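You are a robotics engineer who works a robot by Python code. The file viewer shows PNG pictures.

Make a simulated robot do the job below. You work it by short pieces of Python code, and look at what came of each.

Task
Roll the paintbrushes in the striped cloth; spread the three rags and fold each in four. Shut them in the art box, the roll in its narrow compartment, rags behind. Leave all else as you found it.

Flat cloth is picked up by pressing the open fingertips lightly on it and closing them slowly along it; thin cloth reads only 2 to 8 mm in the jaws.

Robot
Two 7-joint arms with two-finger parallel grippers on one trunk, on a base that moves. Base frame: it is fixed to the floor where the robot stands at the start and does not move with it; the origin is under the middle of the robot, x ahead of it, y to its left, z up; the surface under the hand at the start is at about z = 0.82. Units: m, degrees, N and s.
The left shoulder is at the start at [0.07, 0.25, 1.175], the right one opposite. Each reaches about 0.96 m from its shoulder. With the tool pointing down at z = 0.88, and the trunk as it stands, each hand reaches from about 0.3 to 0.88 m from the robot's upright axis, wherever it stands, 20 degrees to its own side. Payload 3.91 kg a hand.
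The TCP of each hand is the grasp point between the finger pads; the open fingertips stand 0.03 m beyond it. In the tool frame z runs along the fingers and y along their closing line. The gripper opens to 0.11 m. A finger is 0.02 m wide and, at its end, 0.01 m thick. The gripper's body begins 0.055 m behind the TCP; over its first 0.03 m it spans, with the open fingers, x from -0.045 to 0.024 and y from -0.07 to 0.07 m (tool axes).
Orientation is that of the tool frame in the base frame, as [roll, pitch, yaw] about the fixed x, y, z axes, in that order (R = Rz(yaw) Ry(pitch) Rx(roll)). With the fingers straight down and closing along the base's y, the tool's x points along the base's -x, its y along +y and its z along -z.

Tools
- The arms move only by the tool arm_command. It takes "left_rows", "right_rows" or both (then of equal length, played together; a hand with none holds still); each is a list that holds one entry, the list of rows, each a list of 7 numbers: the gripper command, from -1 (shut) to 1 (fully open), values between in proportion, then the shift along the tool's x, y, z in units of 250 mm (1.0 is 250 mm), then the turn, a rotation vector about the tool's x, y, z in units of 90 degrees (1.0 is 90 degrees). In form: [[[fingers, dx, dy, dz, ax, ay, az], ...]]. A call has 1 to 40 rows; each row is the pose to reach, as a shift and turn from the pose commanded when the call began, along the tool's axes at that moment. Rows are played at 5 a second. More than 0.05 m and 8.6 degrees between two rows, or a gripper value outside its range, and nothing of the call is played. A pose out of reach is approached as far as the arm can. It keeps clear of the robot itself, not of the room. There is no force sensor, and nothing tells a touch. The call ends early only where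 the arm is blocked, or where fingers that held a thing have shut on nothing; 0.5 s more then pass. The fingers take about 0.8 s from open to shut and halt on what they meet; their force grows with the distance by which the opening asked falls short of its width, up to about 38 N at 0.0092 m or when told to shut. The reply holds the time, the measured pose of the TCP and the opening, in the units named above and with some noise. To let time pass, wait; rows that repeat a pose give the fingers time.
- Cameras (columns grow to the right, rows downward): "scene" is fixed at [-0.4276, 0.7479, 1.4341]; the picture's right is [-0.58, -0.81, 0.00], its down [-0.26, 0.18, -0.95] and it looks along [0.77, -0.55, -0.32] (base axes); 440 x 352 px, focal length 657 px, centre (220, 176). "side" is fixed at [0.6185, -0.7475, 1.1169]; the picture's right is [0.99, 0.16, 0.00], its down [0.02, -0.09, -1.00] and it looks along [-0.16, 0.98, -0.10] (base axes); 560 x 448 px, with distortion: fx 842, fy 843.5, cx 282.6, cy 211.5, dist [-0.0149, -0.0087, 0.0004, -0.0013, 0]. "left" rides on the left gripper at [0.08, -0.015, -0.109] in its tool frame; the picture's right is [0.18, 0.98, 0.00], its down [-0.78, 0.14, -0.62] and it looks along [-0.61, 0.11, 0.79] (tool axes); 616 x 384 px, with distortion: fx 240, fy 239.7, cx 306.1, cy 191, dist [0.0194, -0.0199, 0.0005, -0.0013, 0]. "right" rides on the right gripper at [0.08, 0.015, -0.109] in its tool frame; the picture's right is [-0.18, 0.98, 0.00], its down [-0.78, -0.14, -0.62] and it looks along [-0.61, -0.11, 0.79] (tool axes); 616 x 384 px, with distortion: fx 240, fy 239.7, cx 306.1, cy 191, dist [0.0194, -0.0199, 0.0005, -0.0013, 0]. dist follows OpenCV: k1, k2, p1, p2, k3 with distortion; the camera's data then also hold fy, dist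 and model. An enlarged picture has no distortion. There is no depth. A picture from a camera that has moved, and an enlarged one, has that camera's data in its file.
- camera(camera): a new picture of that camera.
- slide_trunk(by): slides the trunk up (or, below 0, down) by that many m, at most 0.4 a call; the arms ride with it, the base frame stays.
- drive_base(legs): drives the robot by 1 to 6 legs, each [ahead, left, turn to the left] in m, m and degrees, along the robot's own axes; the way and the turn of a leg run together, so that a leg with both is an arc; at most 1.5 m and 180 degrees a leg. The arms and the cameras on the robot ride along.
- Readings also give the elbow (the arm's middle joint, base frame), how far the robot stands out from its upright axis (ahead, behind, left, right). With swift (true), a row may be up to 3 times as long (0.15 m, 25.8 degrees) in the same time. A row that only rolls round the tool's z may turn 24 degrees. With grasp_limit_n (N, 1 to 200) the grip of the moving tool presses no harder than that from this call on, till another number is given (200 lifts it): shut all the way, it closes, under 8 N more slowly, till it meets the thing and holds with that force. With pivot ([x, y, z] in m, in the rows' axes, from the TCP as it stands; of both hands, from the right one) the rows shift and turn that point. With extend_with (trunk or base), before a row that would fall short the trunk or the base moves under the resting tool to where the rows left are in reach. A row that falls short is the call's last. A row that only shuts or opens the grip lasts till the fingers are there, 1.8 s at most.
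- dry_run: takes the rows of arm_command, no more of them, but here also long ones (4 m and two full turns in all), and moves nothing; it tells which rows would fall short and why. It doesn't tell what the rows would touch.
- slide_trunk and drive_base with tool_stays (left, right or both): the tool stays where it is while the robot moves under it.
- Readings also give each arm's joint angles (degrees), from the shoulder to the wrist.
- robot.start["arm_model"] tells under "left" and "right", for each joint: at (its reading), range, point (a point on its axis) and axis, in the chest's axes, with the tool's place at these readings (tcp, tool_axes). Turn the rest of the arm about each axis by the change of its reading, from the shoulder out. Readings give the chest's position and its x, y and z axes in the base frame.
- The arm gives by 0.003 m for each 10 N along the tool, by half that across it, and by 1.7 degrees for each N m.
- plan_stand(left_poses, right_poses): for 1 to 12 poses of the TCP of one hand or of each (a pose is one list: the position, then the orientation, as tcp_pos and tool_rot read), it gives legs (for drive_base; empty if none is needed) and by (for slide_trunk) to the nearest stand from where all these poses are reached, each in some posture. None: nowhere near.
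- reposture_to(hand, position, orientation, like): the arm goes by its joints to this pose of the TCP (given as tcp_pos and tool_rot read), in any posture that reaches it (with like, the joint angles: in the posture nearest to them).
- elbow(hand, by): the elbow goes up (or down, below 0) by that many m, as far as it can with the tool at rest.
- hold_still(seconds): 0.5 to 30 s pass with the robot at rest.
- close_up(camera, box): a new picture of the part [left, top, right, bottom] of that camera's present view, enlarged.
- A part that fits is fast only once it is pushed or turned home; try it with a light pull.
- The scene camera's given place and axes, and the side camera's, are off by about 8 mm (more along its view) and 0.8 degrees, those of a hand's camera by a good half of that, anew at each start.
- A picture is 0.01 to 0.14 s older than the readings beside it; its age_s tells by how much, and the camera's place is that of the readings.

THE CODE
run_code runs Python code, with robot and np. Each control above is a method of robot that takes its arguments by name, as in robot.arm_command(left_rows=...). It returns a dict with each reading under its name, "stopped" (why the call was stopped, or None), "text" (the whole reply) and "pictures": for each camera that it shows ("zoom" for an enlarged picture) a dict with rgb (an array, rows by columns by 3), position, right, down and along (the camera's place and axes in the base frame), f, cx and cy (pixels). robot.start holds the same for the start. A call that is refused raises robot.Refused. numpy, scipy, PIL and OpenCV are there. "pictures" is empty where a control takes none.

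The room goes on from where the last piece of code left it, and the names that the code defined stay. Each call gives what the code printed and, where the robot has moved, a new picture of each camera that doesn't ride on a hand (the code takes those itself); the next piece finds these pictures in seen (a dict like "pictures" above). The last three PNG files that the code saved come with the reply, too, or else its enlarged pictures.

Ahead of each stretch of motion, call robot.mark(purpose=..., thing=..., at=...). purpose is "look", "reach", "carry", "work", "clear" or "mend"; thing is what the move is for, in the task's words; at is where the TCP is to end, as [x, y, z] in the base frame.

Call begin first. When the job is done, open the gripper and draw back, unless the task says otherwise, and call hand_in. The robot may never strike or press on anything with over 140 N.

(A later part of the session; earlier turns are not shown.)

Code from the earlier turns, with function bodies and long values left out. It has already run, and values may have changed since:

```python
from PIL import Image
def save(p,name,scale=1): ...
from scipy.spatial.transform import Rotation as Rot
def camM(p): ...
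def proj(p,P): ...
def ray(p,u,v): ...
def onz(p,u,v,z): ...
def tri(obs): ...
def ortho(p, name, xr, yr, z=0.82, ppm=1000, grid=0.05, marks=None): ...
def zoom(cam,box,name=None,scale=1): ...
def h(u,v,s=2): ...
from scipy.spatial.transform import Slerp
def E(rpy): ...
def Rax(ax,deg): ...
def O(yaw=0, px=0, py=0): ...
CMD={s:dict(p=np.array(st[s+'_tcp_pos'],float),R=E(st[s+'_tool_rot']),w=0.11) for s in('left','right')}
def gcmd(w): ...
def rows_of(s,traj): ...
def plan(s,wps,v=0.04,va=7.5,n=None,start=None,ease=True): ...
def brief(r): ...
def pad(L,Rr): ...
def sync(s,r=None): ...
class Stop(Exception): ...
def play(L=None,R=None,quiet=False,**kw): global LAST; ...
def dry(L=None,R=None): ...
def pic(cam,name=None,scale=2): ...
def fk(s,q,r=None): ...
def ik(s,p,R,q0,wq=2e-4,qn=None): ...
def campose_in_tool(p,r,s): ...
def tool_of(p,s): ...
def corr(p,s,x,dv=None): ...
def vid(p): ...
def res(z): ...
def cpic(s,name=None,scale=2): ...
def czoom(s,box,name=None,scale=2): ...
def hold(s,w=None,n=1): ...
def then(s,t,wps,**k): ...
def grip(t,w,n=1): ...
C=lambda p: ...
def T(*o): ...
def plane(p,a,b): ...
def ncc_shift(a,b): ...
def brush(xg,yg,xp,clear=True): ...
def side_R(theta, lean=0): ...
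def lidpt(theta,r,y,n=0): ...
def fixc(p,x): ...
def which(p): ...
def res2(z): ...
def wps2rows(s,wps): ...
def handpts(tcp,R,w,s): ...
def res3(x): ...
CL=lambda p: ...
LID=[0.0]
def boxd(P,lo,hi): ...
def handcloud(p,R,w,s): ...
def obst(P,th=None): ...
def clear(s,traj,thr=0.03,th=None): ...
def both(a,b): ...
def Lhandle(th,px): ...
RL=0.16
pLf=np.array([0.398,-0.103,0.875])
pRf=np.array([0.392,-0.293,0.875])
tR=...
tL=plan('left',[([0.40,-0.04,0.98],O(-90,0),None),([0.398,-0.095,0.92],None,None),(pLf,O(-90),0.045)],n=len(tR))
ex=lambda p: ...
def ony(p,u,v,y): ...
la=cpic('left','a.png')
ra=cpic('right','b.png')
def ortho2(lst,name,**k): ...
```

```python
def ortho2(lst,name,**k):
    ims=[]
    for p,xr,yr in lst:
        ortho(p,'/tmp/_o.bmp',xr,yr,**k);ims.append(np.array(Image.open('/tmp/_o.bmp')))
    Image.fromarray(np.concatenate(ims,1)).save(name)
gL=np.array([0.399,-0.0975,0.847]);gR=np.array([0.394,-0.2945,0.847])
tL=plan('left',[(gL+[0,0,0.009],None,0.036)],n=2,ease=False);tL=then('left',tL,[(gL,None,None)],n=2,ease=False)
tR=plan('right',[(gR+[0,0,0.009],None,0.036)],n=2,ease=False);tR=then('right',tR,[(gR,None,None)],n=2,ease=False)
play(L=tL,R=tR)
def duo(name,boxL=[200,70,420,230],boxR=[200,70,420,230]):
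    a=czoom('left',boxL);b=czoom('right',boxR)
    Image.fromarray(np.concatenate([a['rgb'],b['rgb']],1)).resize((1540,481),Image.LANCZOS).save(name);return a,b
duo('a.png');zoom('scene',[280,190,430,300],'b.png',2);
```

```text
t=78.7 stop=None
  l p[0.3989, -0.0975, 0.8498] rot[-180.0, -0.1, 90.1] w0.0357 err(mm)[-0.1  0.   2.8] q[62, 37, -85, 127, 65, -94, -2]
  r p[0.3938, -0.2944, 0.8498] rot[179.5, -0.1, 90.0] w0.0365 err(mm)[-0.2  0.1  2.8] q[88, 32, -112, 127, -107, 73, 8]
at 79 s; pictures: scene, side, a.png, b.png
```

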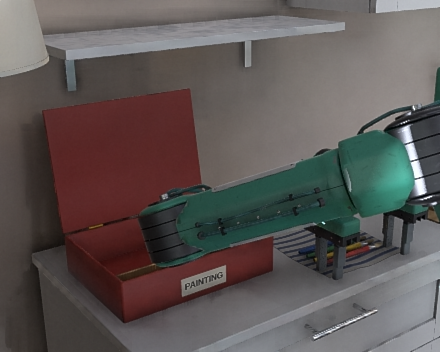

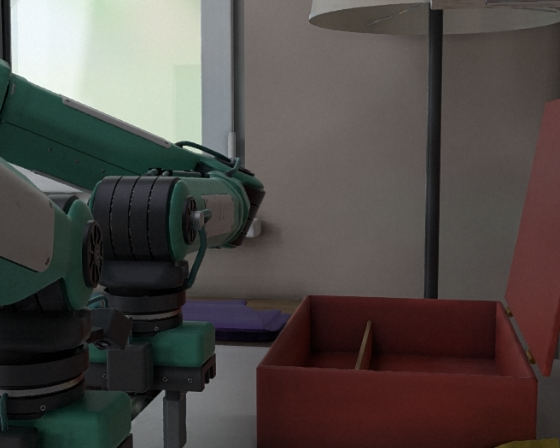

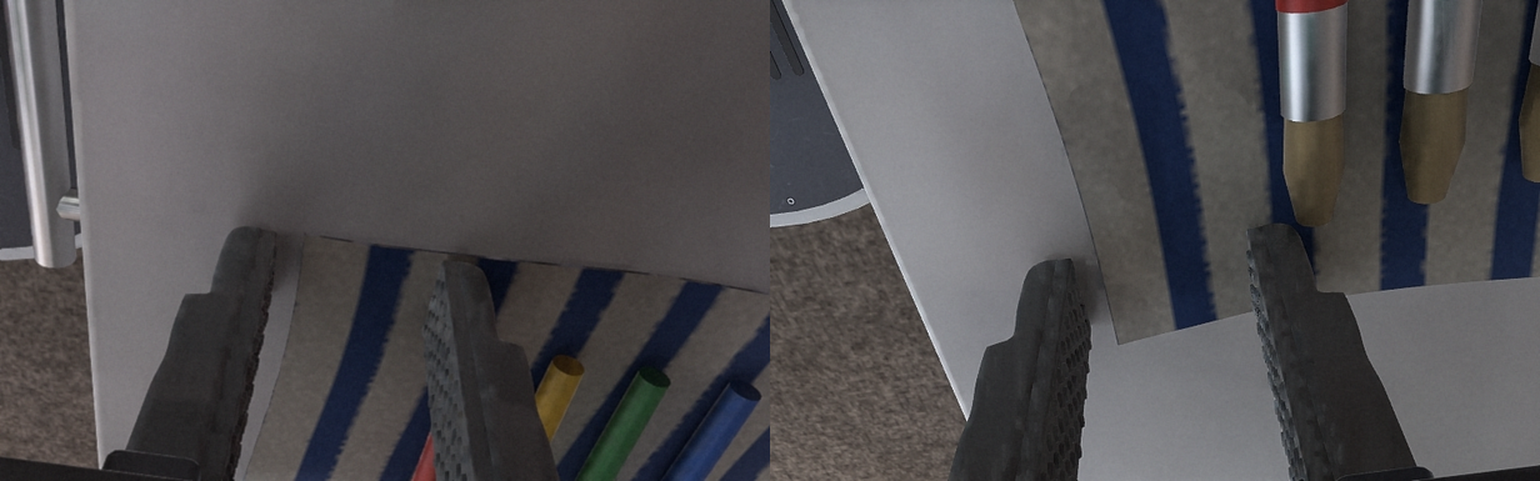

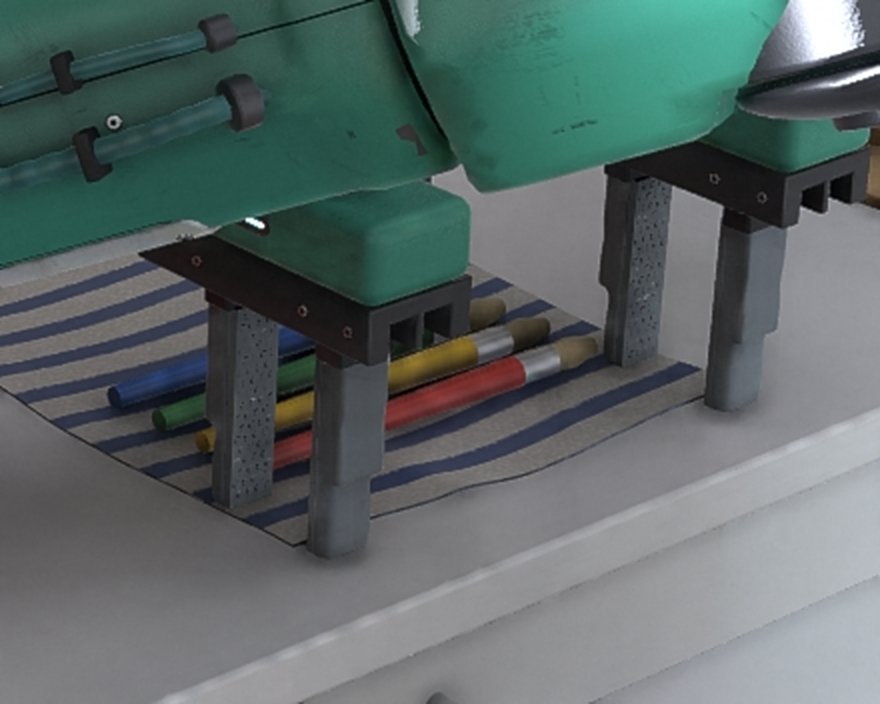

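```python
robot.mark(purpose='work',thing='striped cloth',at=[0.408,-0.2945,0.848])
ws=[0.031,0.026,0.021,0.016,0.011,0.0]
def pinch(g,dirv,ws,w0,z=0.848,k=0.4):
    return [(np.array([g[0],g[1],z])+np.array(dirv)*(w0-max(w,0.004))*k,None,w) for w in ws]
tL=[(p,O(-90),w) for p,_,w in pinch(gL,[1,0,0],ws,0.036)];tR=[(p,O(-90),w) for p,_,w in pinch(gR,[1,0,0],ws,0.036)]
play(L=tL+[tL[-1]],R=tR+[tR[-1]],grasp_limit_n=25)
duo('a.png');zoom('scene',[280,190,430,300],'b.png',2);
```

```text
t=80.4 stop=None
  l p[0.4114, -0.0974, 0.8499] rot[-180.0, -0.1, 90.0] w0.0063 err(mm)[-0.4  0.1  1.9] q[63, 36, -84, 125, 66, -94, -3]
  r p[0.4058, -0.294, 0.85] rot[179.8, -0.1, 90.1] w0.0049 err(mm)[-1.   0.5  2. ] q[88, 32, -111, 125, -105, 73, 6]
at 80 s; pictures: scene, side, a.png, b.png
```

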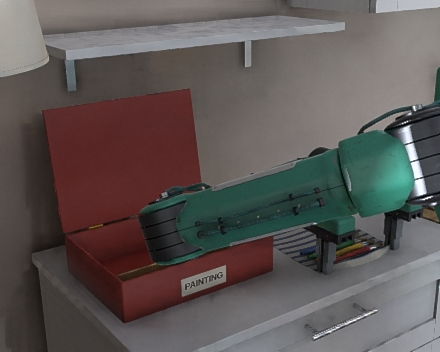

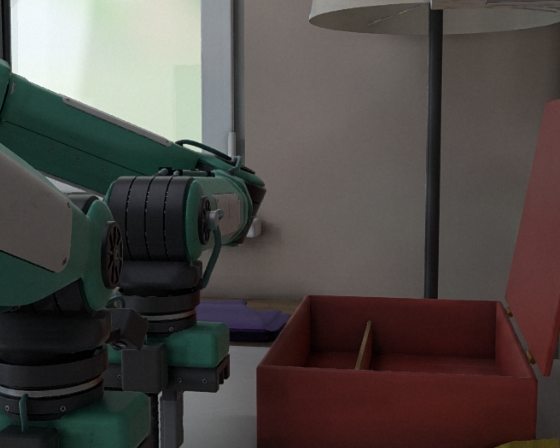

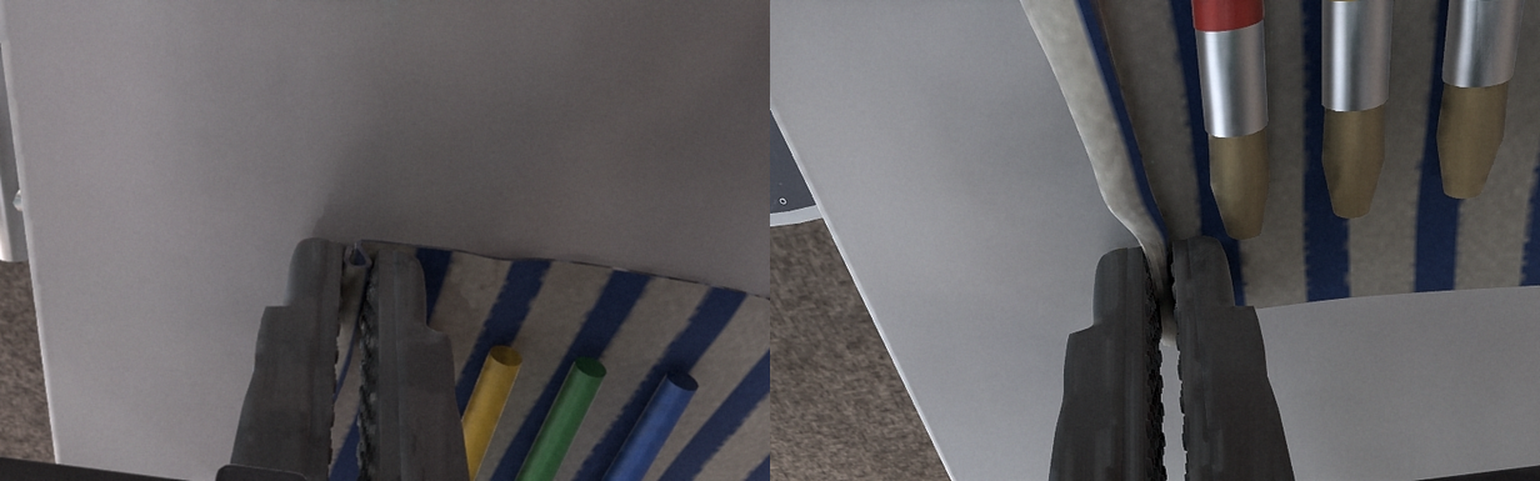

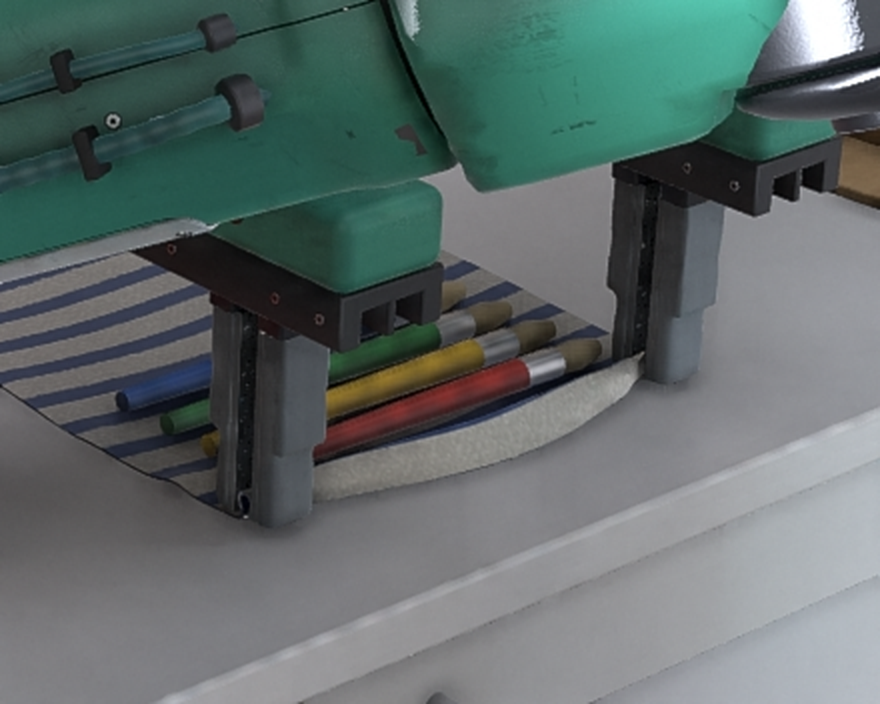

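```python
def tip(x,y,z,R): return np.array([x,y,z])-R.apply([0,0,0.03])
path=[(0.412,0.84,0),(0.425,0.862,-7),(0.448,0.873,-16),(0.472,0.866,-26),(0.49,0.85,-34),(0.499,0.838,-38)]
def flap(s,dx,y0,y1):
    wp=[]
    for i,(x,z,px) in enumerate(path):
        Rr=O(-90,px);wp.append((tip(x+dx,y0+(y1-y0)*min(1,(i+1)/3),z,Rr),Rr,0.0))
    return plan(s,wp,n=18)
tL=flap('left',0.002,-0.0975,-0.096);tR=flap('right',-0.002,-0.2945,-0.296)
clear('left',tL);clear('right',tR);both(tL,tR)
robot.mark(purpose='work',thing='striped cloth',at=tR[-1][0].round(3).tolist())
play(L=tL[:10],R=tR[:10])
la=cpic('left','a.png');zoom('scene',[280,190,430,300],'b.png',2);ra=cpic('right','c.png')
```

```text
left n=18 {'fing-table': (0.007, 0)}
right n=18 {'fing-table': (0.007, 0)}
hands (0.032, 'wrist', 'cam', 0)
t=82.9 stop=None
  l p[0.4695, -0.0965, 0.9007] rot[-160.4, -0.1, 90.2] w0.0061 err(mm)[ 0.8 -0.5  0.4] q[69, 33, -78, 107, 92, -101, -15]
  r p[0.4646, -0.296, 0.9008] rot[-160.7, 0.0, 89.9] w0.0040 err(mm)[-0.   0.   0.4] q[90, 31, -104, 108, -76, 82, -17]
at 83 s; pictures: scene, side, a.png, b.png, c.png
```

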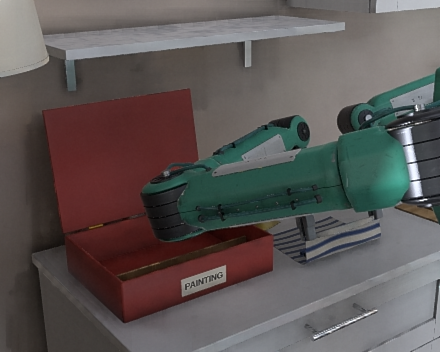

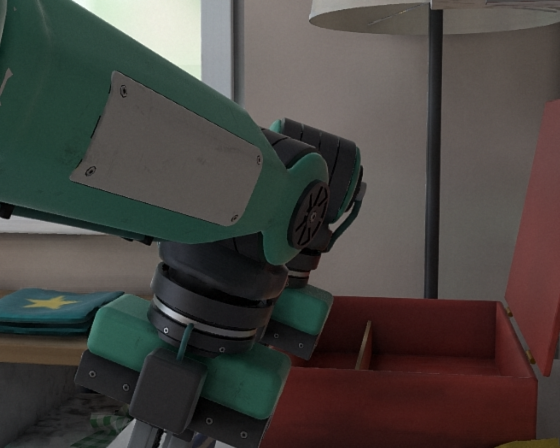

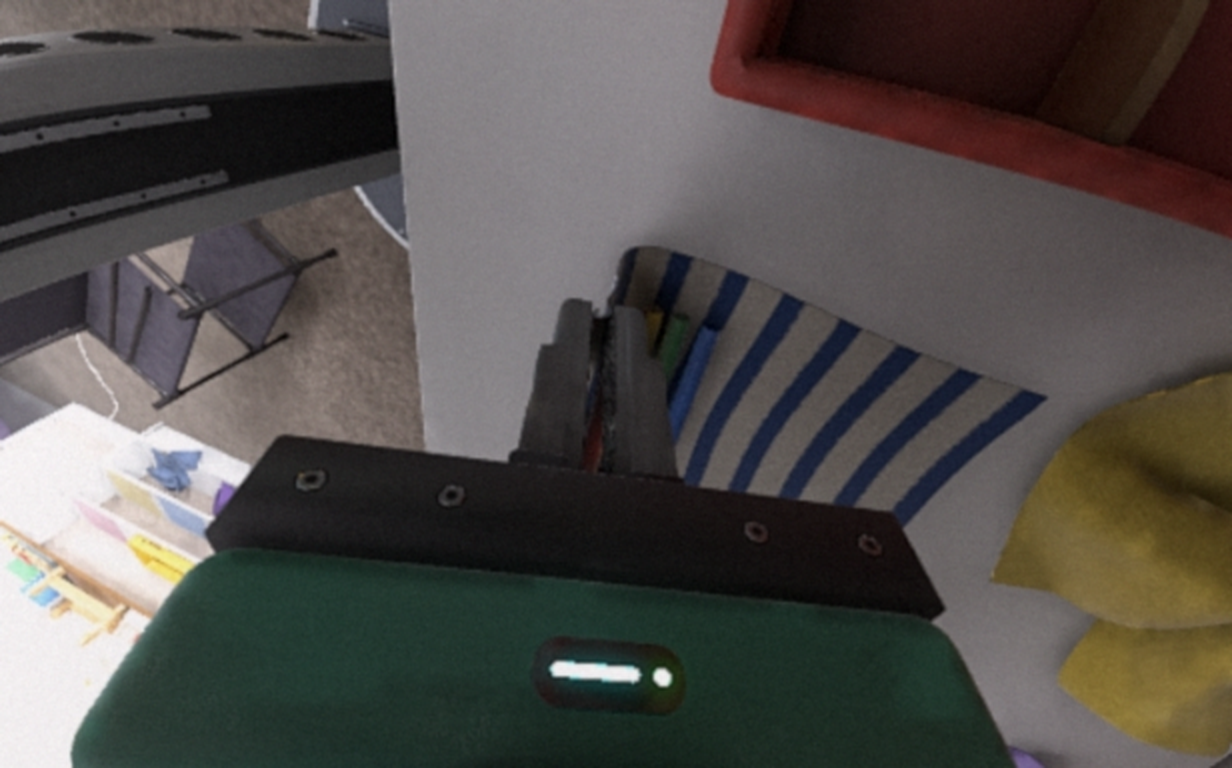

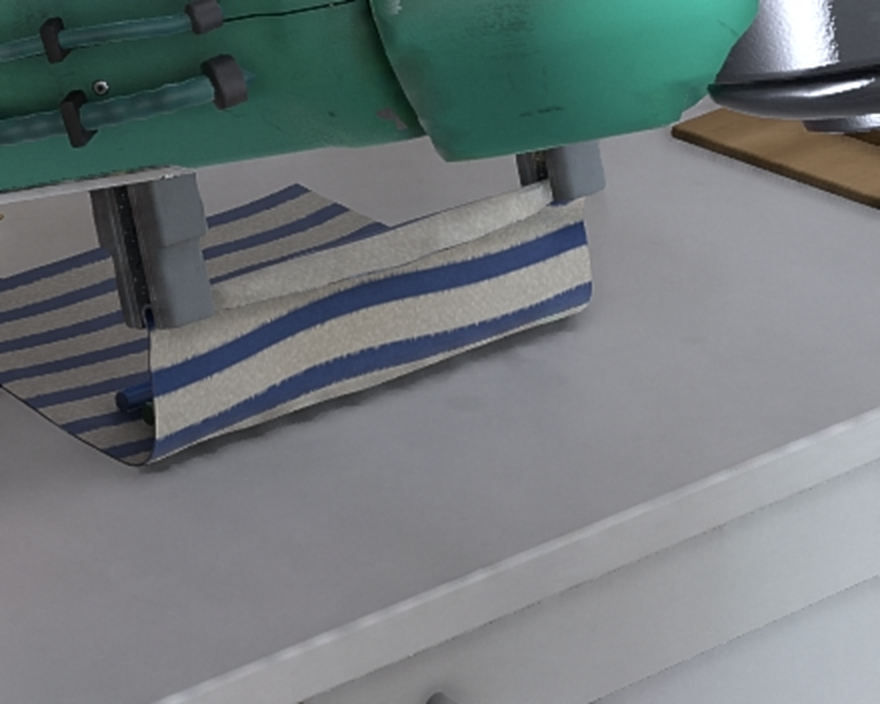

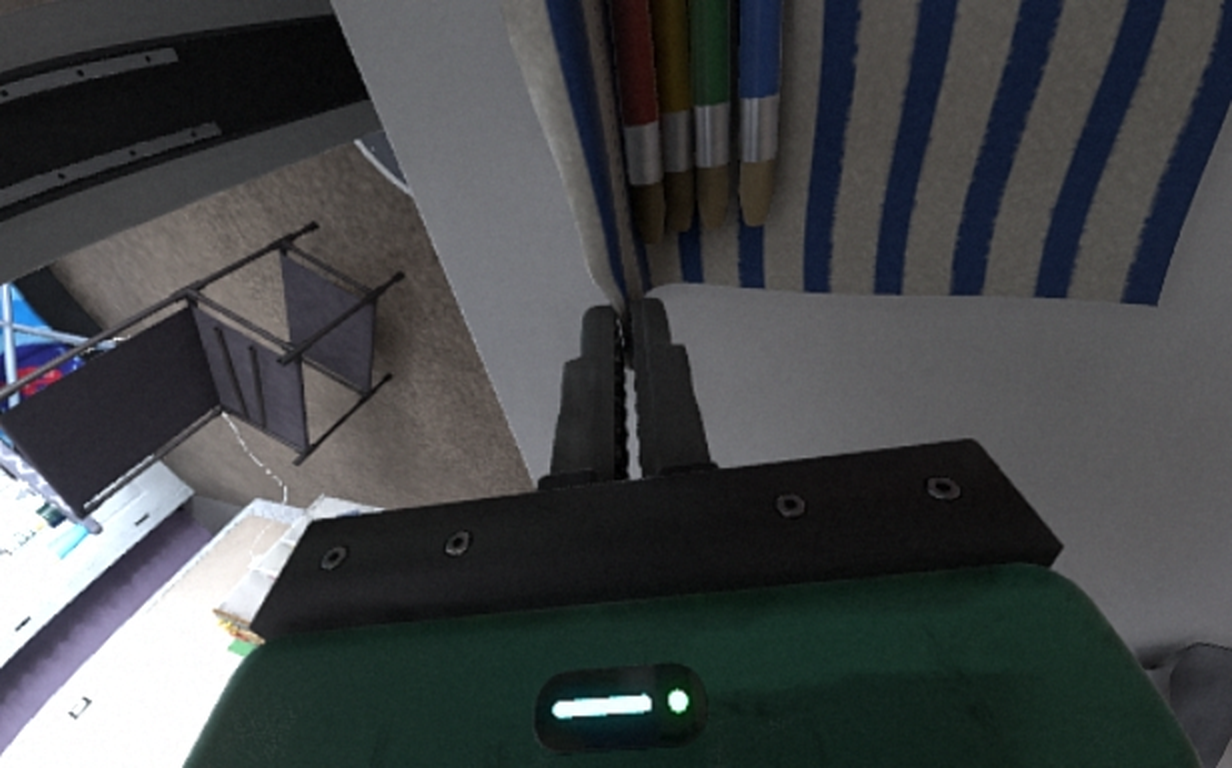

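```python
play(L=tL[10:],R=tR[10:])
la=czoom('left',[200,70,440,230],'a.png');zoom('scene',[280,190,430,300],'b.png',2);ra=czoom('right',[190,0,470,190],'c.png')
```

```text
t=85.2 stop=None
  l p[0.5196, -0.0957, 0.8617] rot[-142.1, -0.1, 90.1] w0.0023 err(mm)[0.1 0.3 0.1] q[72, 26, -86, 84, 106, -104, -30]
  r p[0.5153, -0.296, 0.862] rot[-142.2, 0.0, 89.9] w0.0025 err(mm)[-0.2  0.   0.4] q[83, 24, -104, 84, -62, 93, -33]
at 85 s; pictures: scene, side, a.png, b.png, c.png
```

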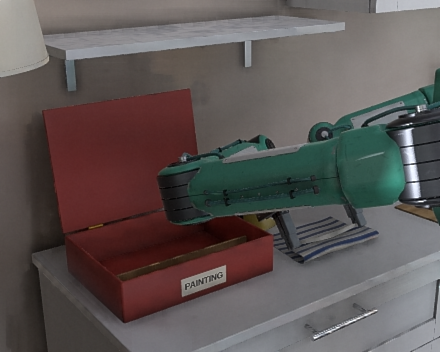

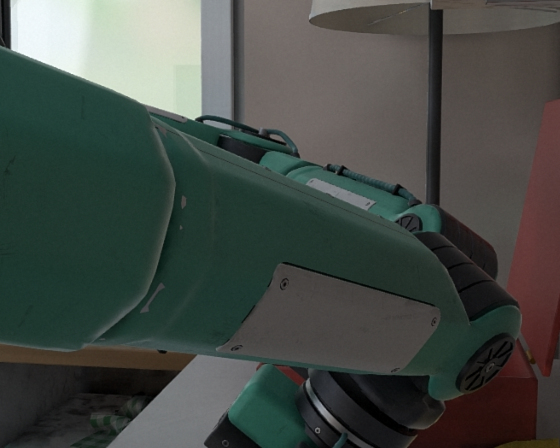

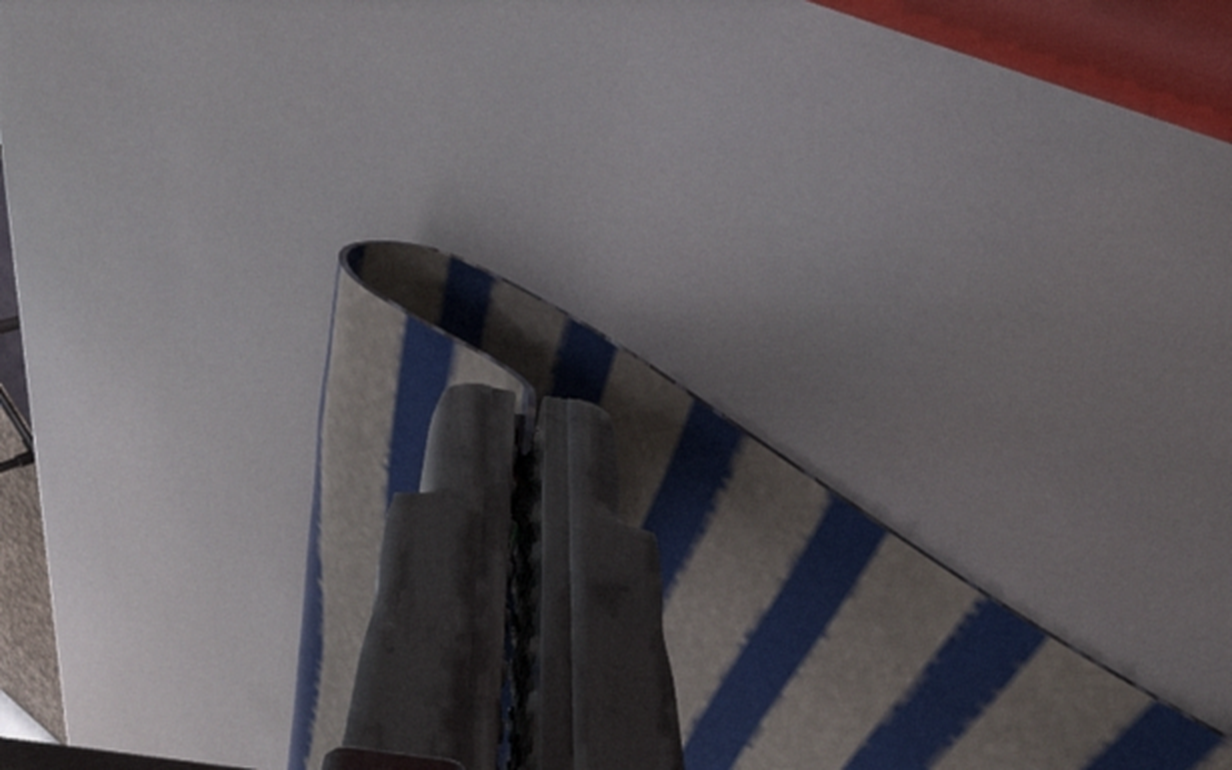

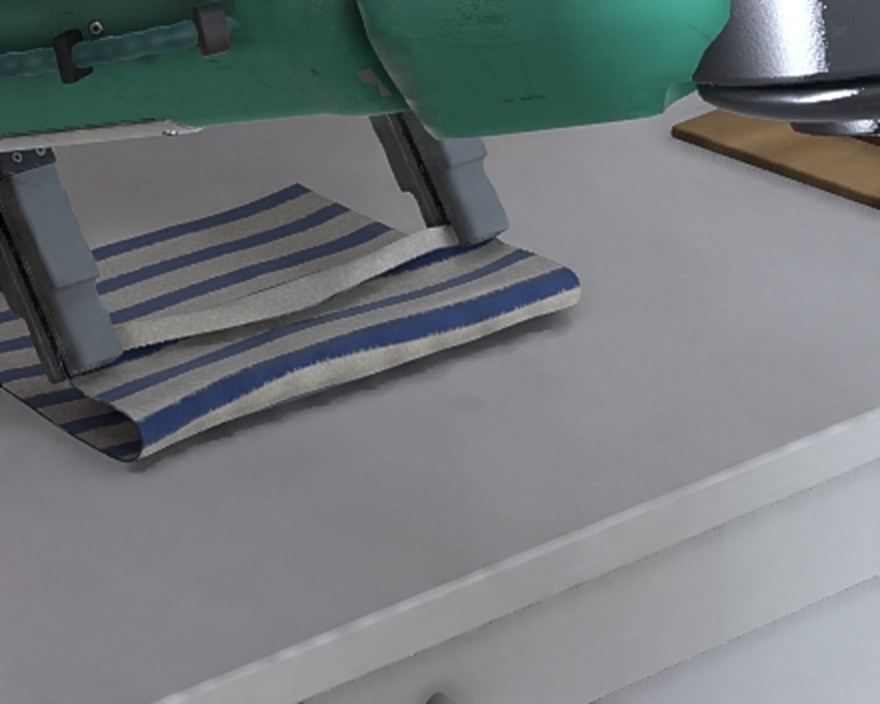

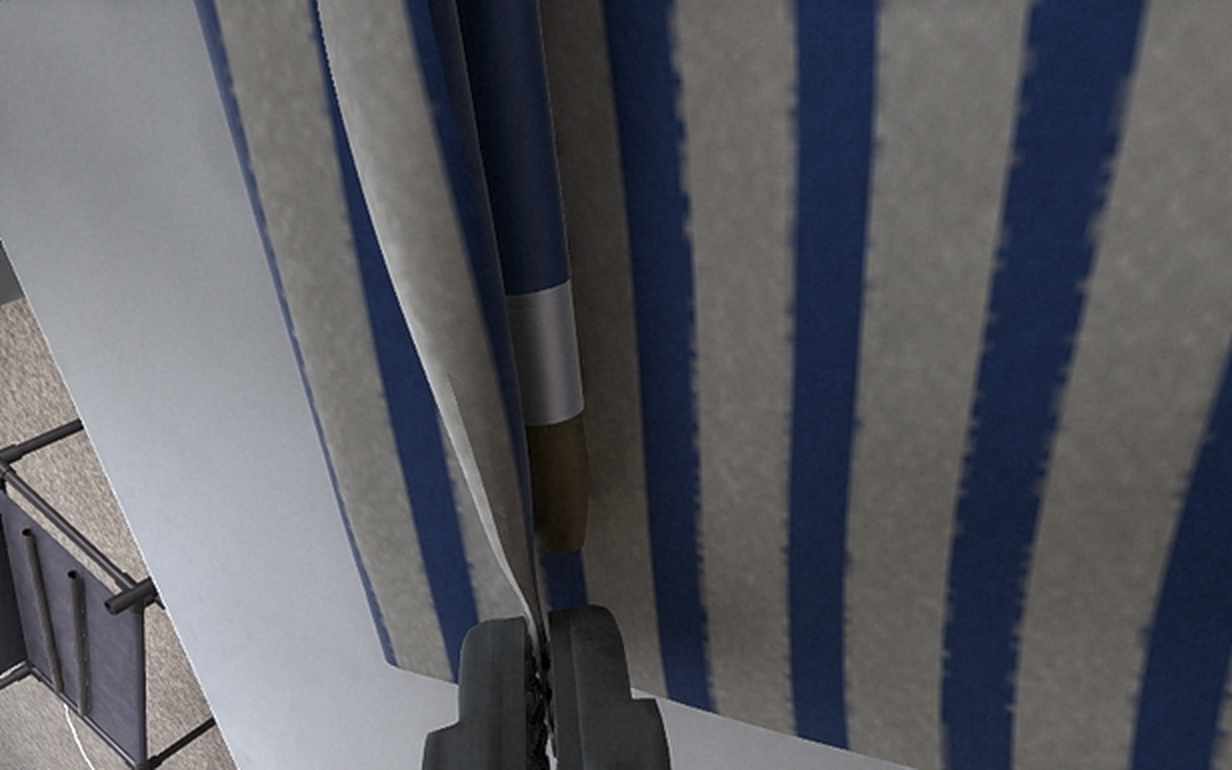

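```python
Rr=O(-90,-38)
tL=plan('left',[(tip(0.511,-0.096,0.834,Rr),Rr,0.0)],n=3);tR=plan('right',[(tip(0.508,-0.296,0.834,Rr),Rr,0.0)],n=3)
play(L=tL,R=tR,quiet=True)
robot.mark(purpose='clear',thing='striped cloth',at=[0.49,-0.2,0.9])
def rel(s,x,y,nxt):
    t=[(tip(x+0.001,y,0.837,Rr),Rr,0.012),(tip(x+0.003,y,0.84,Rr),Rr,0.02)]
    return then(s,t,[(tip(x+0.024,y,0.862,Rr),Rr,0.022)]+nxt,n=12)
tL=rel('left',0.511,-0.096,[([0.50,-0.06,0.94],O(-90,-15),0.03),([0.45,0.03,0.99],O(-90,0),0.04)])
tR=rel('right',0.508,-0.296,[([0.515,-0.27,0.905],O(-91,-18),0.05),([0.487,-0.2,0.90],O(-92,0),0.075)])
clear('left',tL);clear('right',tR);both(tL,tR)
play(L=tL,R=tR)
ra=cpic('right','a.png');zoom('scene',[260,190,410,300],'b.png',2);la=czoom('left',[280,130,480,260],'c.png')
```

```text
left n=14 {'fing-table': (0.011, 0), 'fing-box': (0.025, 8)}
right n=14 {'fing-table': (0.011, 0)}
hands (0.034, 'wrist', 'cam', 3)
t=90.4 stop=None
  l p[0.4502, 0.0309, 0.9898] rot[-179.9, 0.2, 90.0] w0.0403 err(mm)[ 0.2  0.9 -0.2] q[88, 57, -87, 128, 90, -92, -19]
  r p[0.4864, -0.2, 0.9004] rot[-179.9, 0.0, 87.8] w0.0754 err(mm)[-0.6  0.   0.4] q[93, 18, -106, 107, -92, 74, 1]
at 90 s; pictures: scene, side, a.png, b.png, c.png
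```

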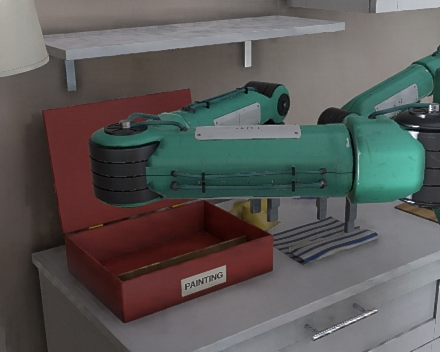

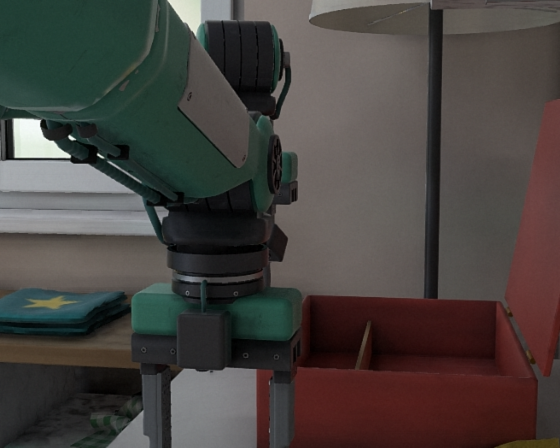

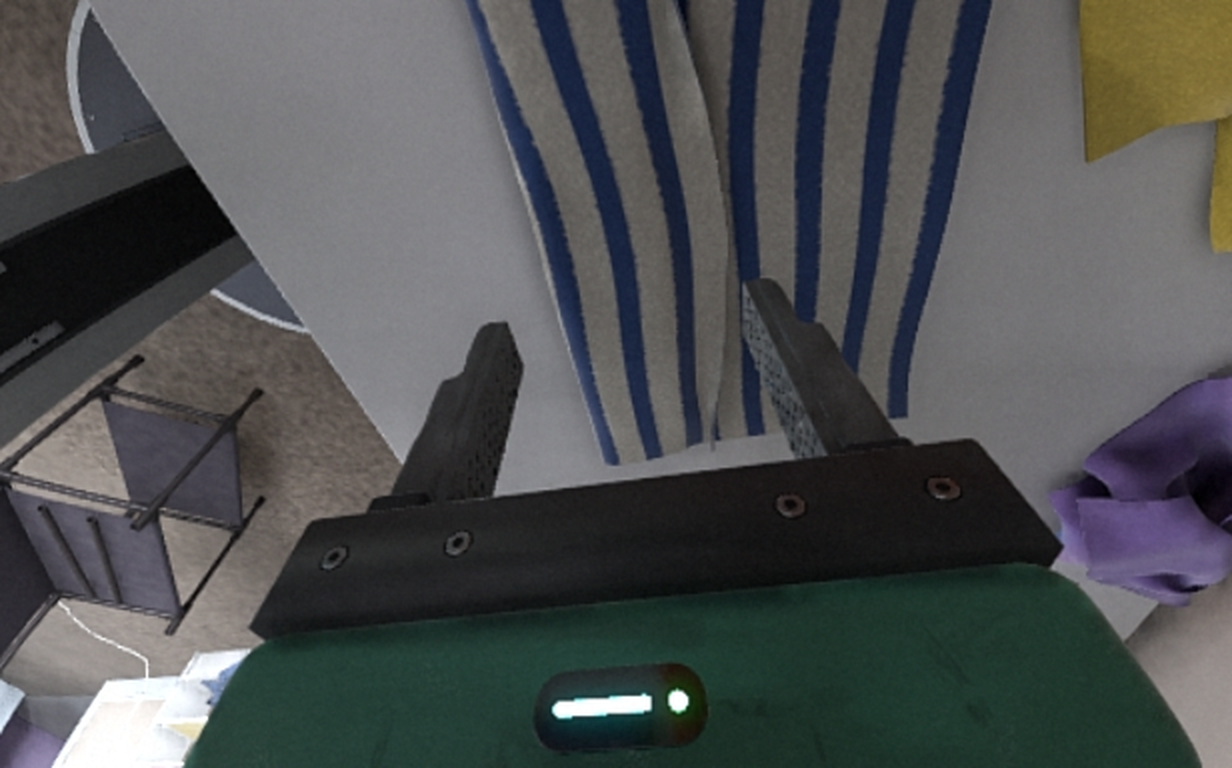

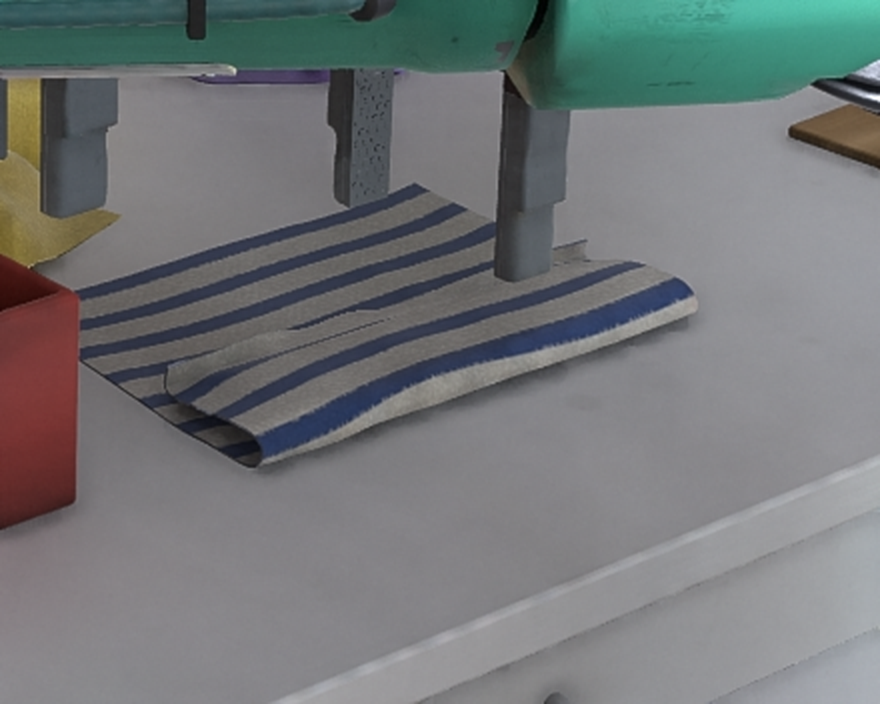

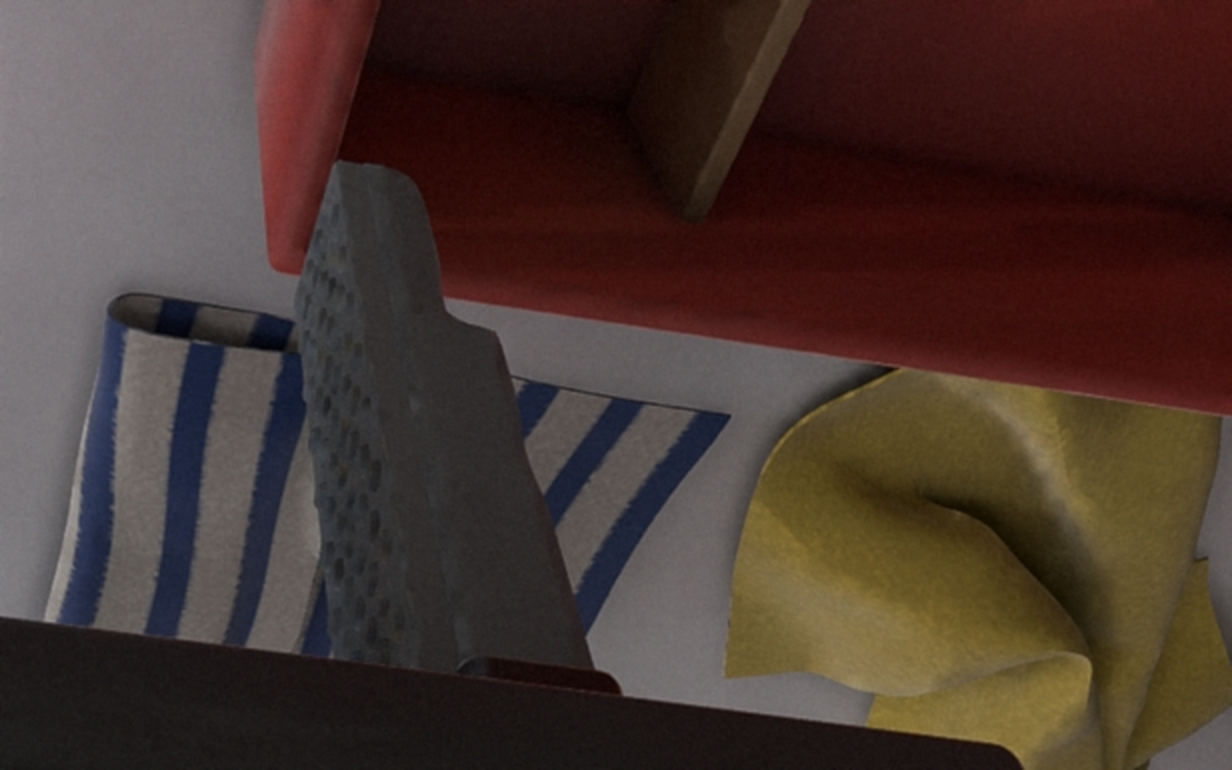

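```python
ortho2([(ra,(0.42,0.64),(-0.33,-0.10))],'a.png',z=0.833,ppm=4000,grid=0.02)
for px0,px1 in((0,-70),(25,-70)):
    dry(R=[(np.array([0.485,-0.2,0.853]),O(-92,px0),0.03),(np.array([0.53,-0.2,0.865]),O(-92,px1/2),0.03),(np.array([0.55,-0.2,0.87]),O(-92,px1),0.03),(np.array([0.55,-0.2,0.88]),O(-92,px1-15),0.03)])
```

```text
right hand would fall short: row 4 (row 4: joint 3, 6 at its end (1 is at the shoulder); short by 0.01 m and 15.0 degrees; no clear posture reaches the last pose from here; it does with the base 0.1 m ahead and 0.0 to the left; it does with the tool turned by [3.0, -1.0, -30.0] degrees about the base axes; with extend_with the robot looks for a place from which the rows are in reach)
right hand would fall short: row 4 (row 4: joint 3, 6 at its end (1 is at the shoulder); short by 0.01 m and 15.0 degrees; no clear posture reaches the last pose from here; it does with the base 0.1 m ahead and 0.0 to the left; it does with the tool turned by [3.0, -1.0, -30.0] degrees about the base axes; with extend_with the robot looks for a place from which the rows are in reach)
at 90 s; pictures: scene, side, a.png
```

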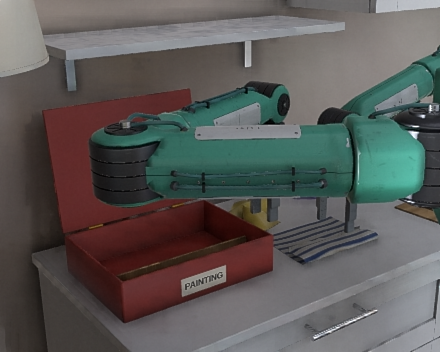

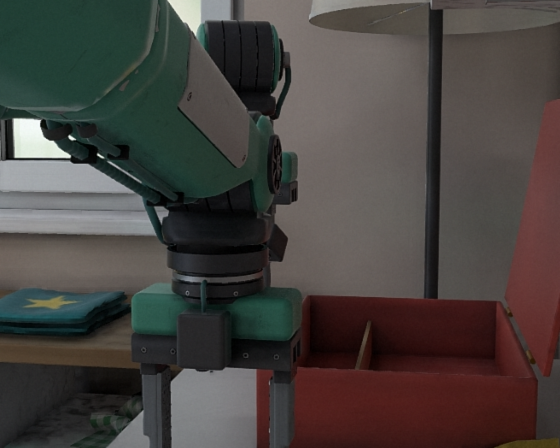

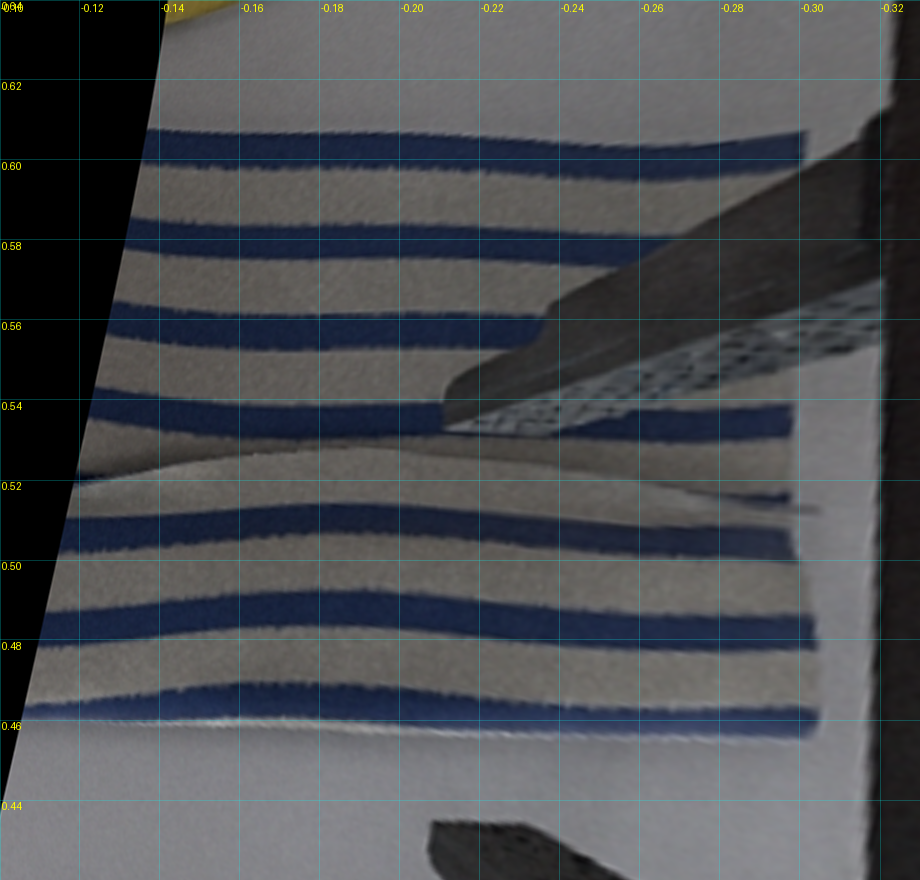

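```python
robot.mark(purpose='work',thing='striped cloth',at=[0.492,-0.197,0.852])
R4=O(-91.5,3)
t=plan('right',[(tip(0.4845,-0.197,0.845,R4),R4,0.066),(tip(0.4845,-0.197,0.8228,R4),R4,0.064)],v=0.018)
for w in(0.057,0.05,0.043,0.036,0.03,0.025):
    t.append((tip(0.5135-max(w,0.036)/2,-0.197,0.8228,R4),R4,w))
t=grip(t,0.025,2)
play(R=t,grasp_limit_n=20)
ra=czoom('right',[190,0,470,230],'a.png');zoom('scene',[260,190,410,300],'b.png',2);la=czoom('left',[280,130,480,260],'c.png')
```

```text
t=93.8 stop=None
  l p[0.4499, 0.0304, 0.9898] rot[-179.9, 0.3, 90.0] w0.0403 err(mm)[-0.1  0.4 -0.2] q[88, 57, -87, 128, 90, -92, -19]
  r p[0.4933, -0.1968, 0.8539] rot[177.0, 0.2, 88.5] w0.0488 err(mm)[-0.6  0.2  1.1] q[91, 16, -110, 105, -98, 70, 2]
at 95 s; pictures: scene, side, a.png, b.png, c.png
```

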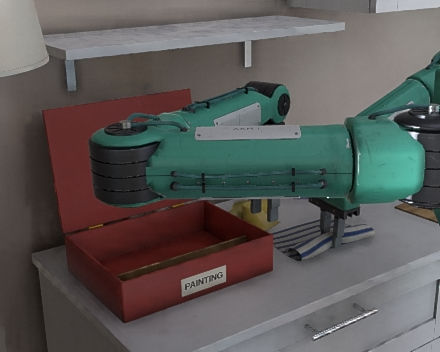

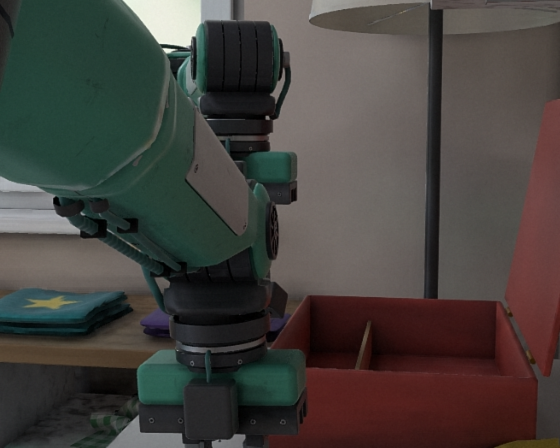

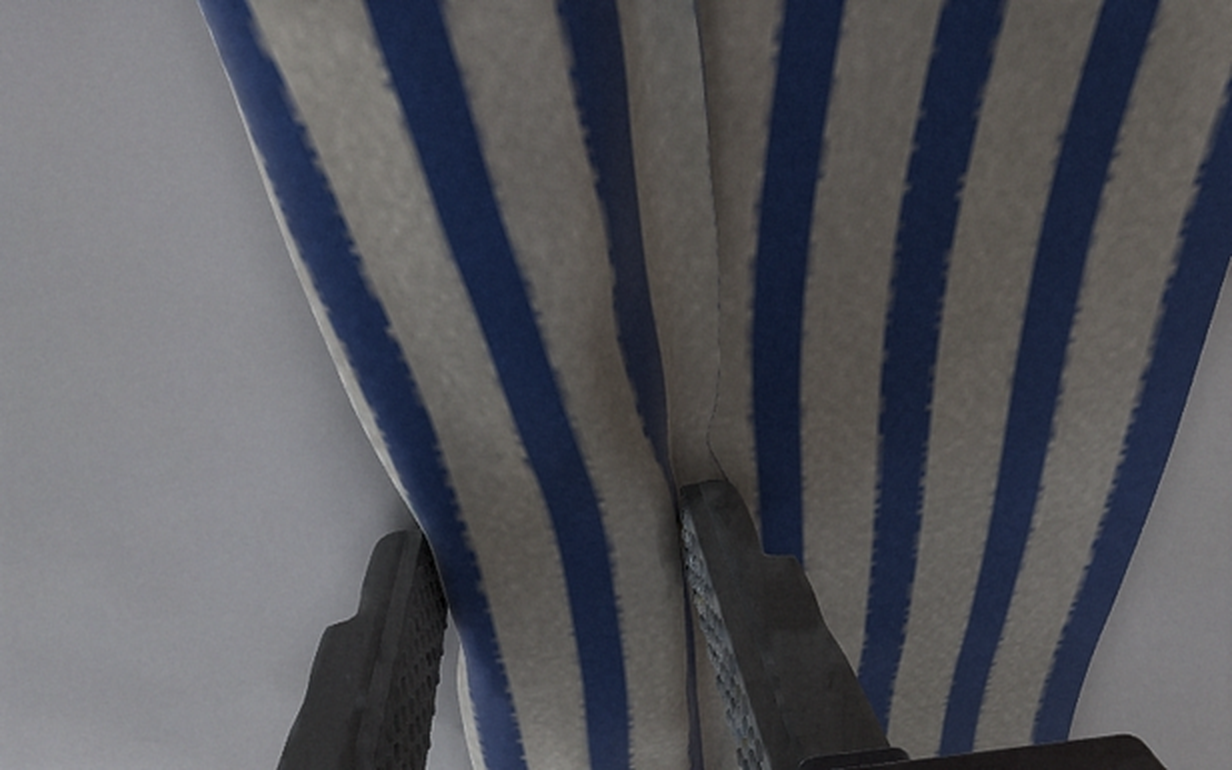

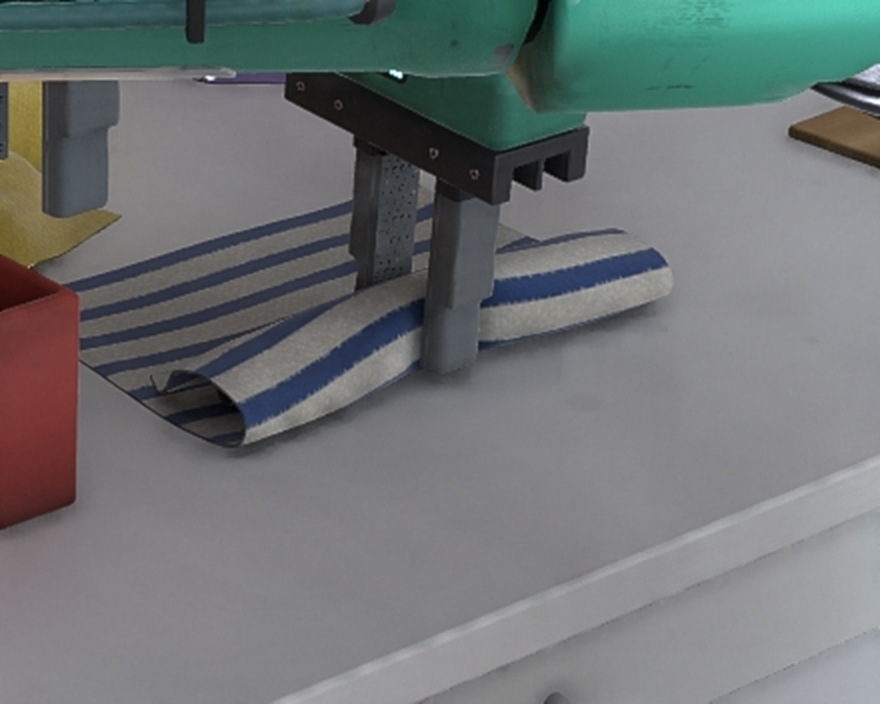

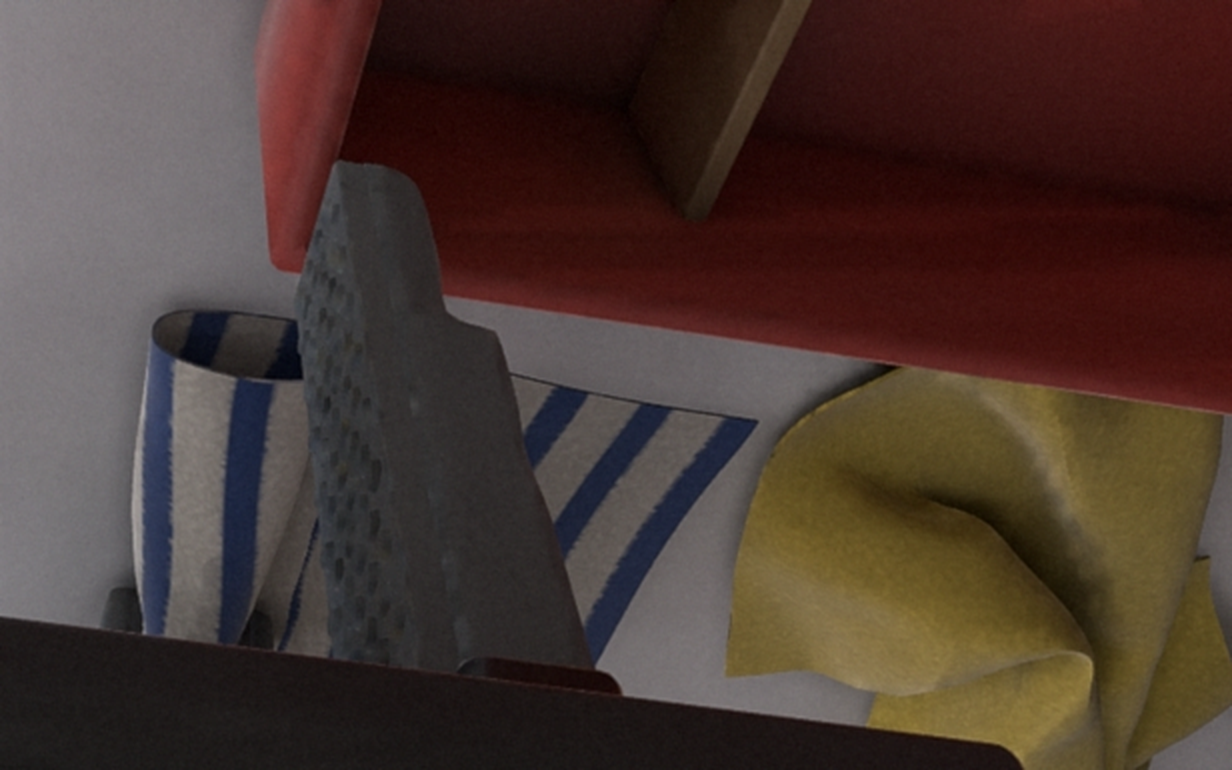

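```python
def pivot_pose(px,xp,zp,w,yaw=-91.5,y=-0.197):
    Rr=O(yaw,px);return np.array([xp,y,zp])-Rr.apply([0,w/2+0.009,0.029]),Rr
c=CMD['right'];print(c['p']+c['R'].apply([0,0.0488/2+0.009,0.029]))
t=[]
for px in(-1,-7,-14,-21,-28,-35,-42,-48,-54,-58,-60):
    p,Rr=pivot_pose(px,0.529+0.006*(-px/60),0.825,0.0488);t.append((p,Rr,0.025))
clear('right',t)
robot.mark(purpose='work',thing='striped cloth',at=t[-1][0].round(3).tolist())
play(R=t)
ra=czoom('right',[190,0,470,230],'a.png');zoom('scene',[260,190,410,300],'b.png',2);la=czoom('left',[280,130,480,260],'c.png')
```

```text
[ 0.52879046 -0.19787431  0.82554605]
right n=11 {'fing-table': (0.006, 0), 'body-table': (0.017, 10)}
t=97.7 stop=None
  l p[0.4501, 0.0305, 0.9898] rot[-179.9, 0.2, 90.0] w0.0403 err(mm)[ 0.1  0.5 -0.2] q[88, 57, -87, 128, 90, -92, -19]
  r p[0.5432, -0.196, 0.8683] rot[-120.0, 1.4, 89.1] w0.0260 err(mm)[-0.2  0.1 -0.1] q[76, 3, -100, 50, -49, 113, -36]
at 98 s; pictures: scene, side, a.png, b.png, c.png
```

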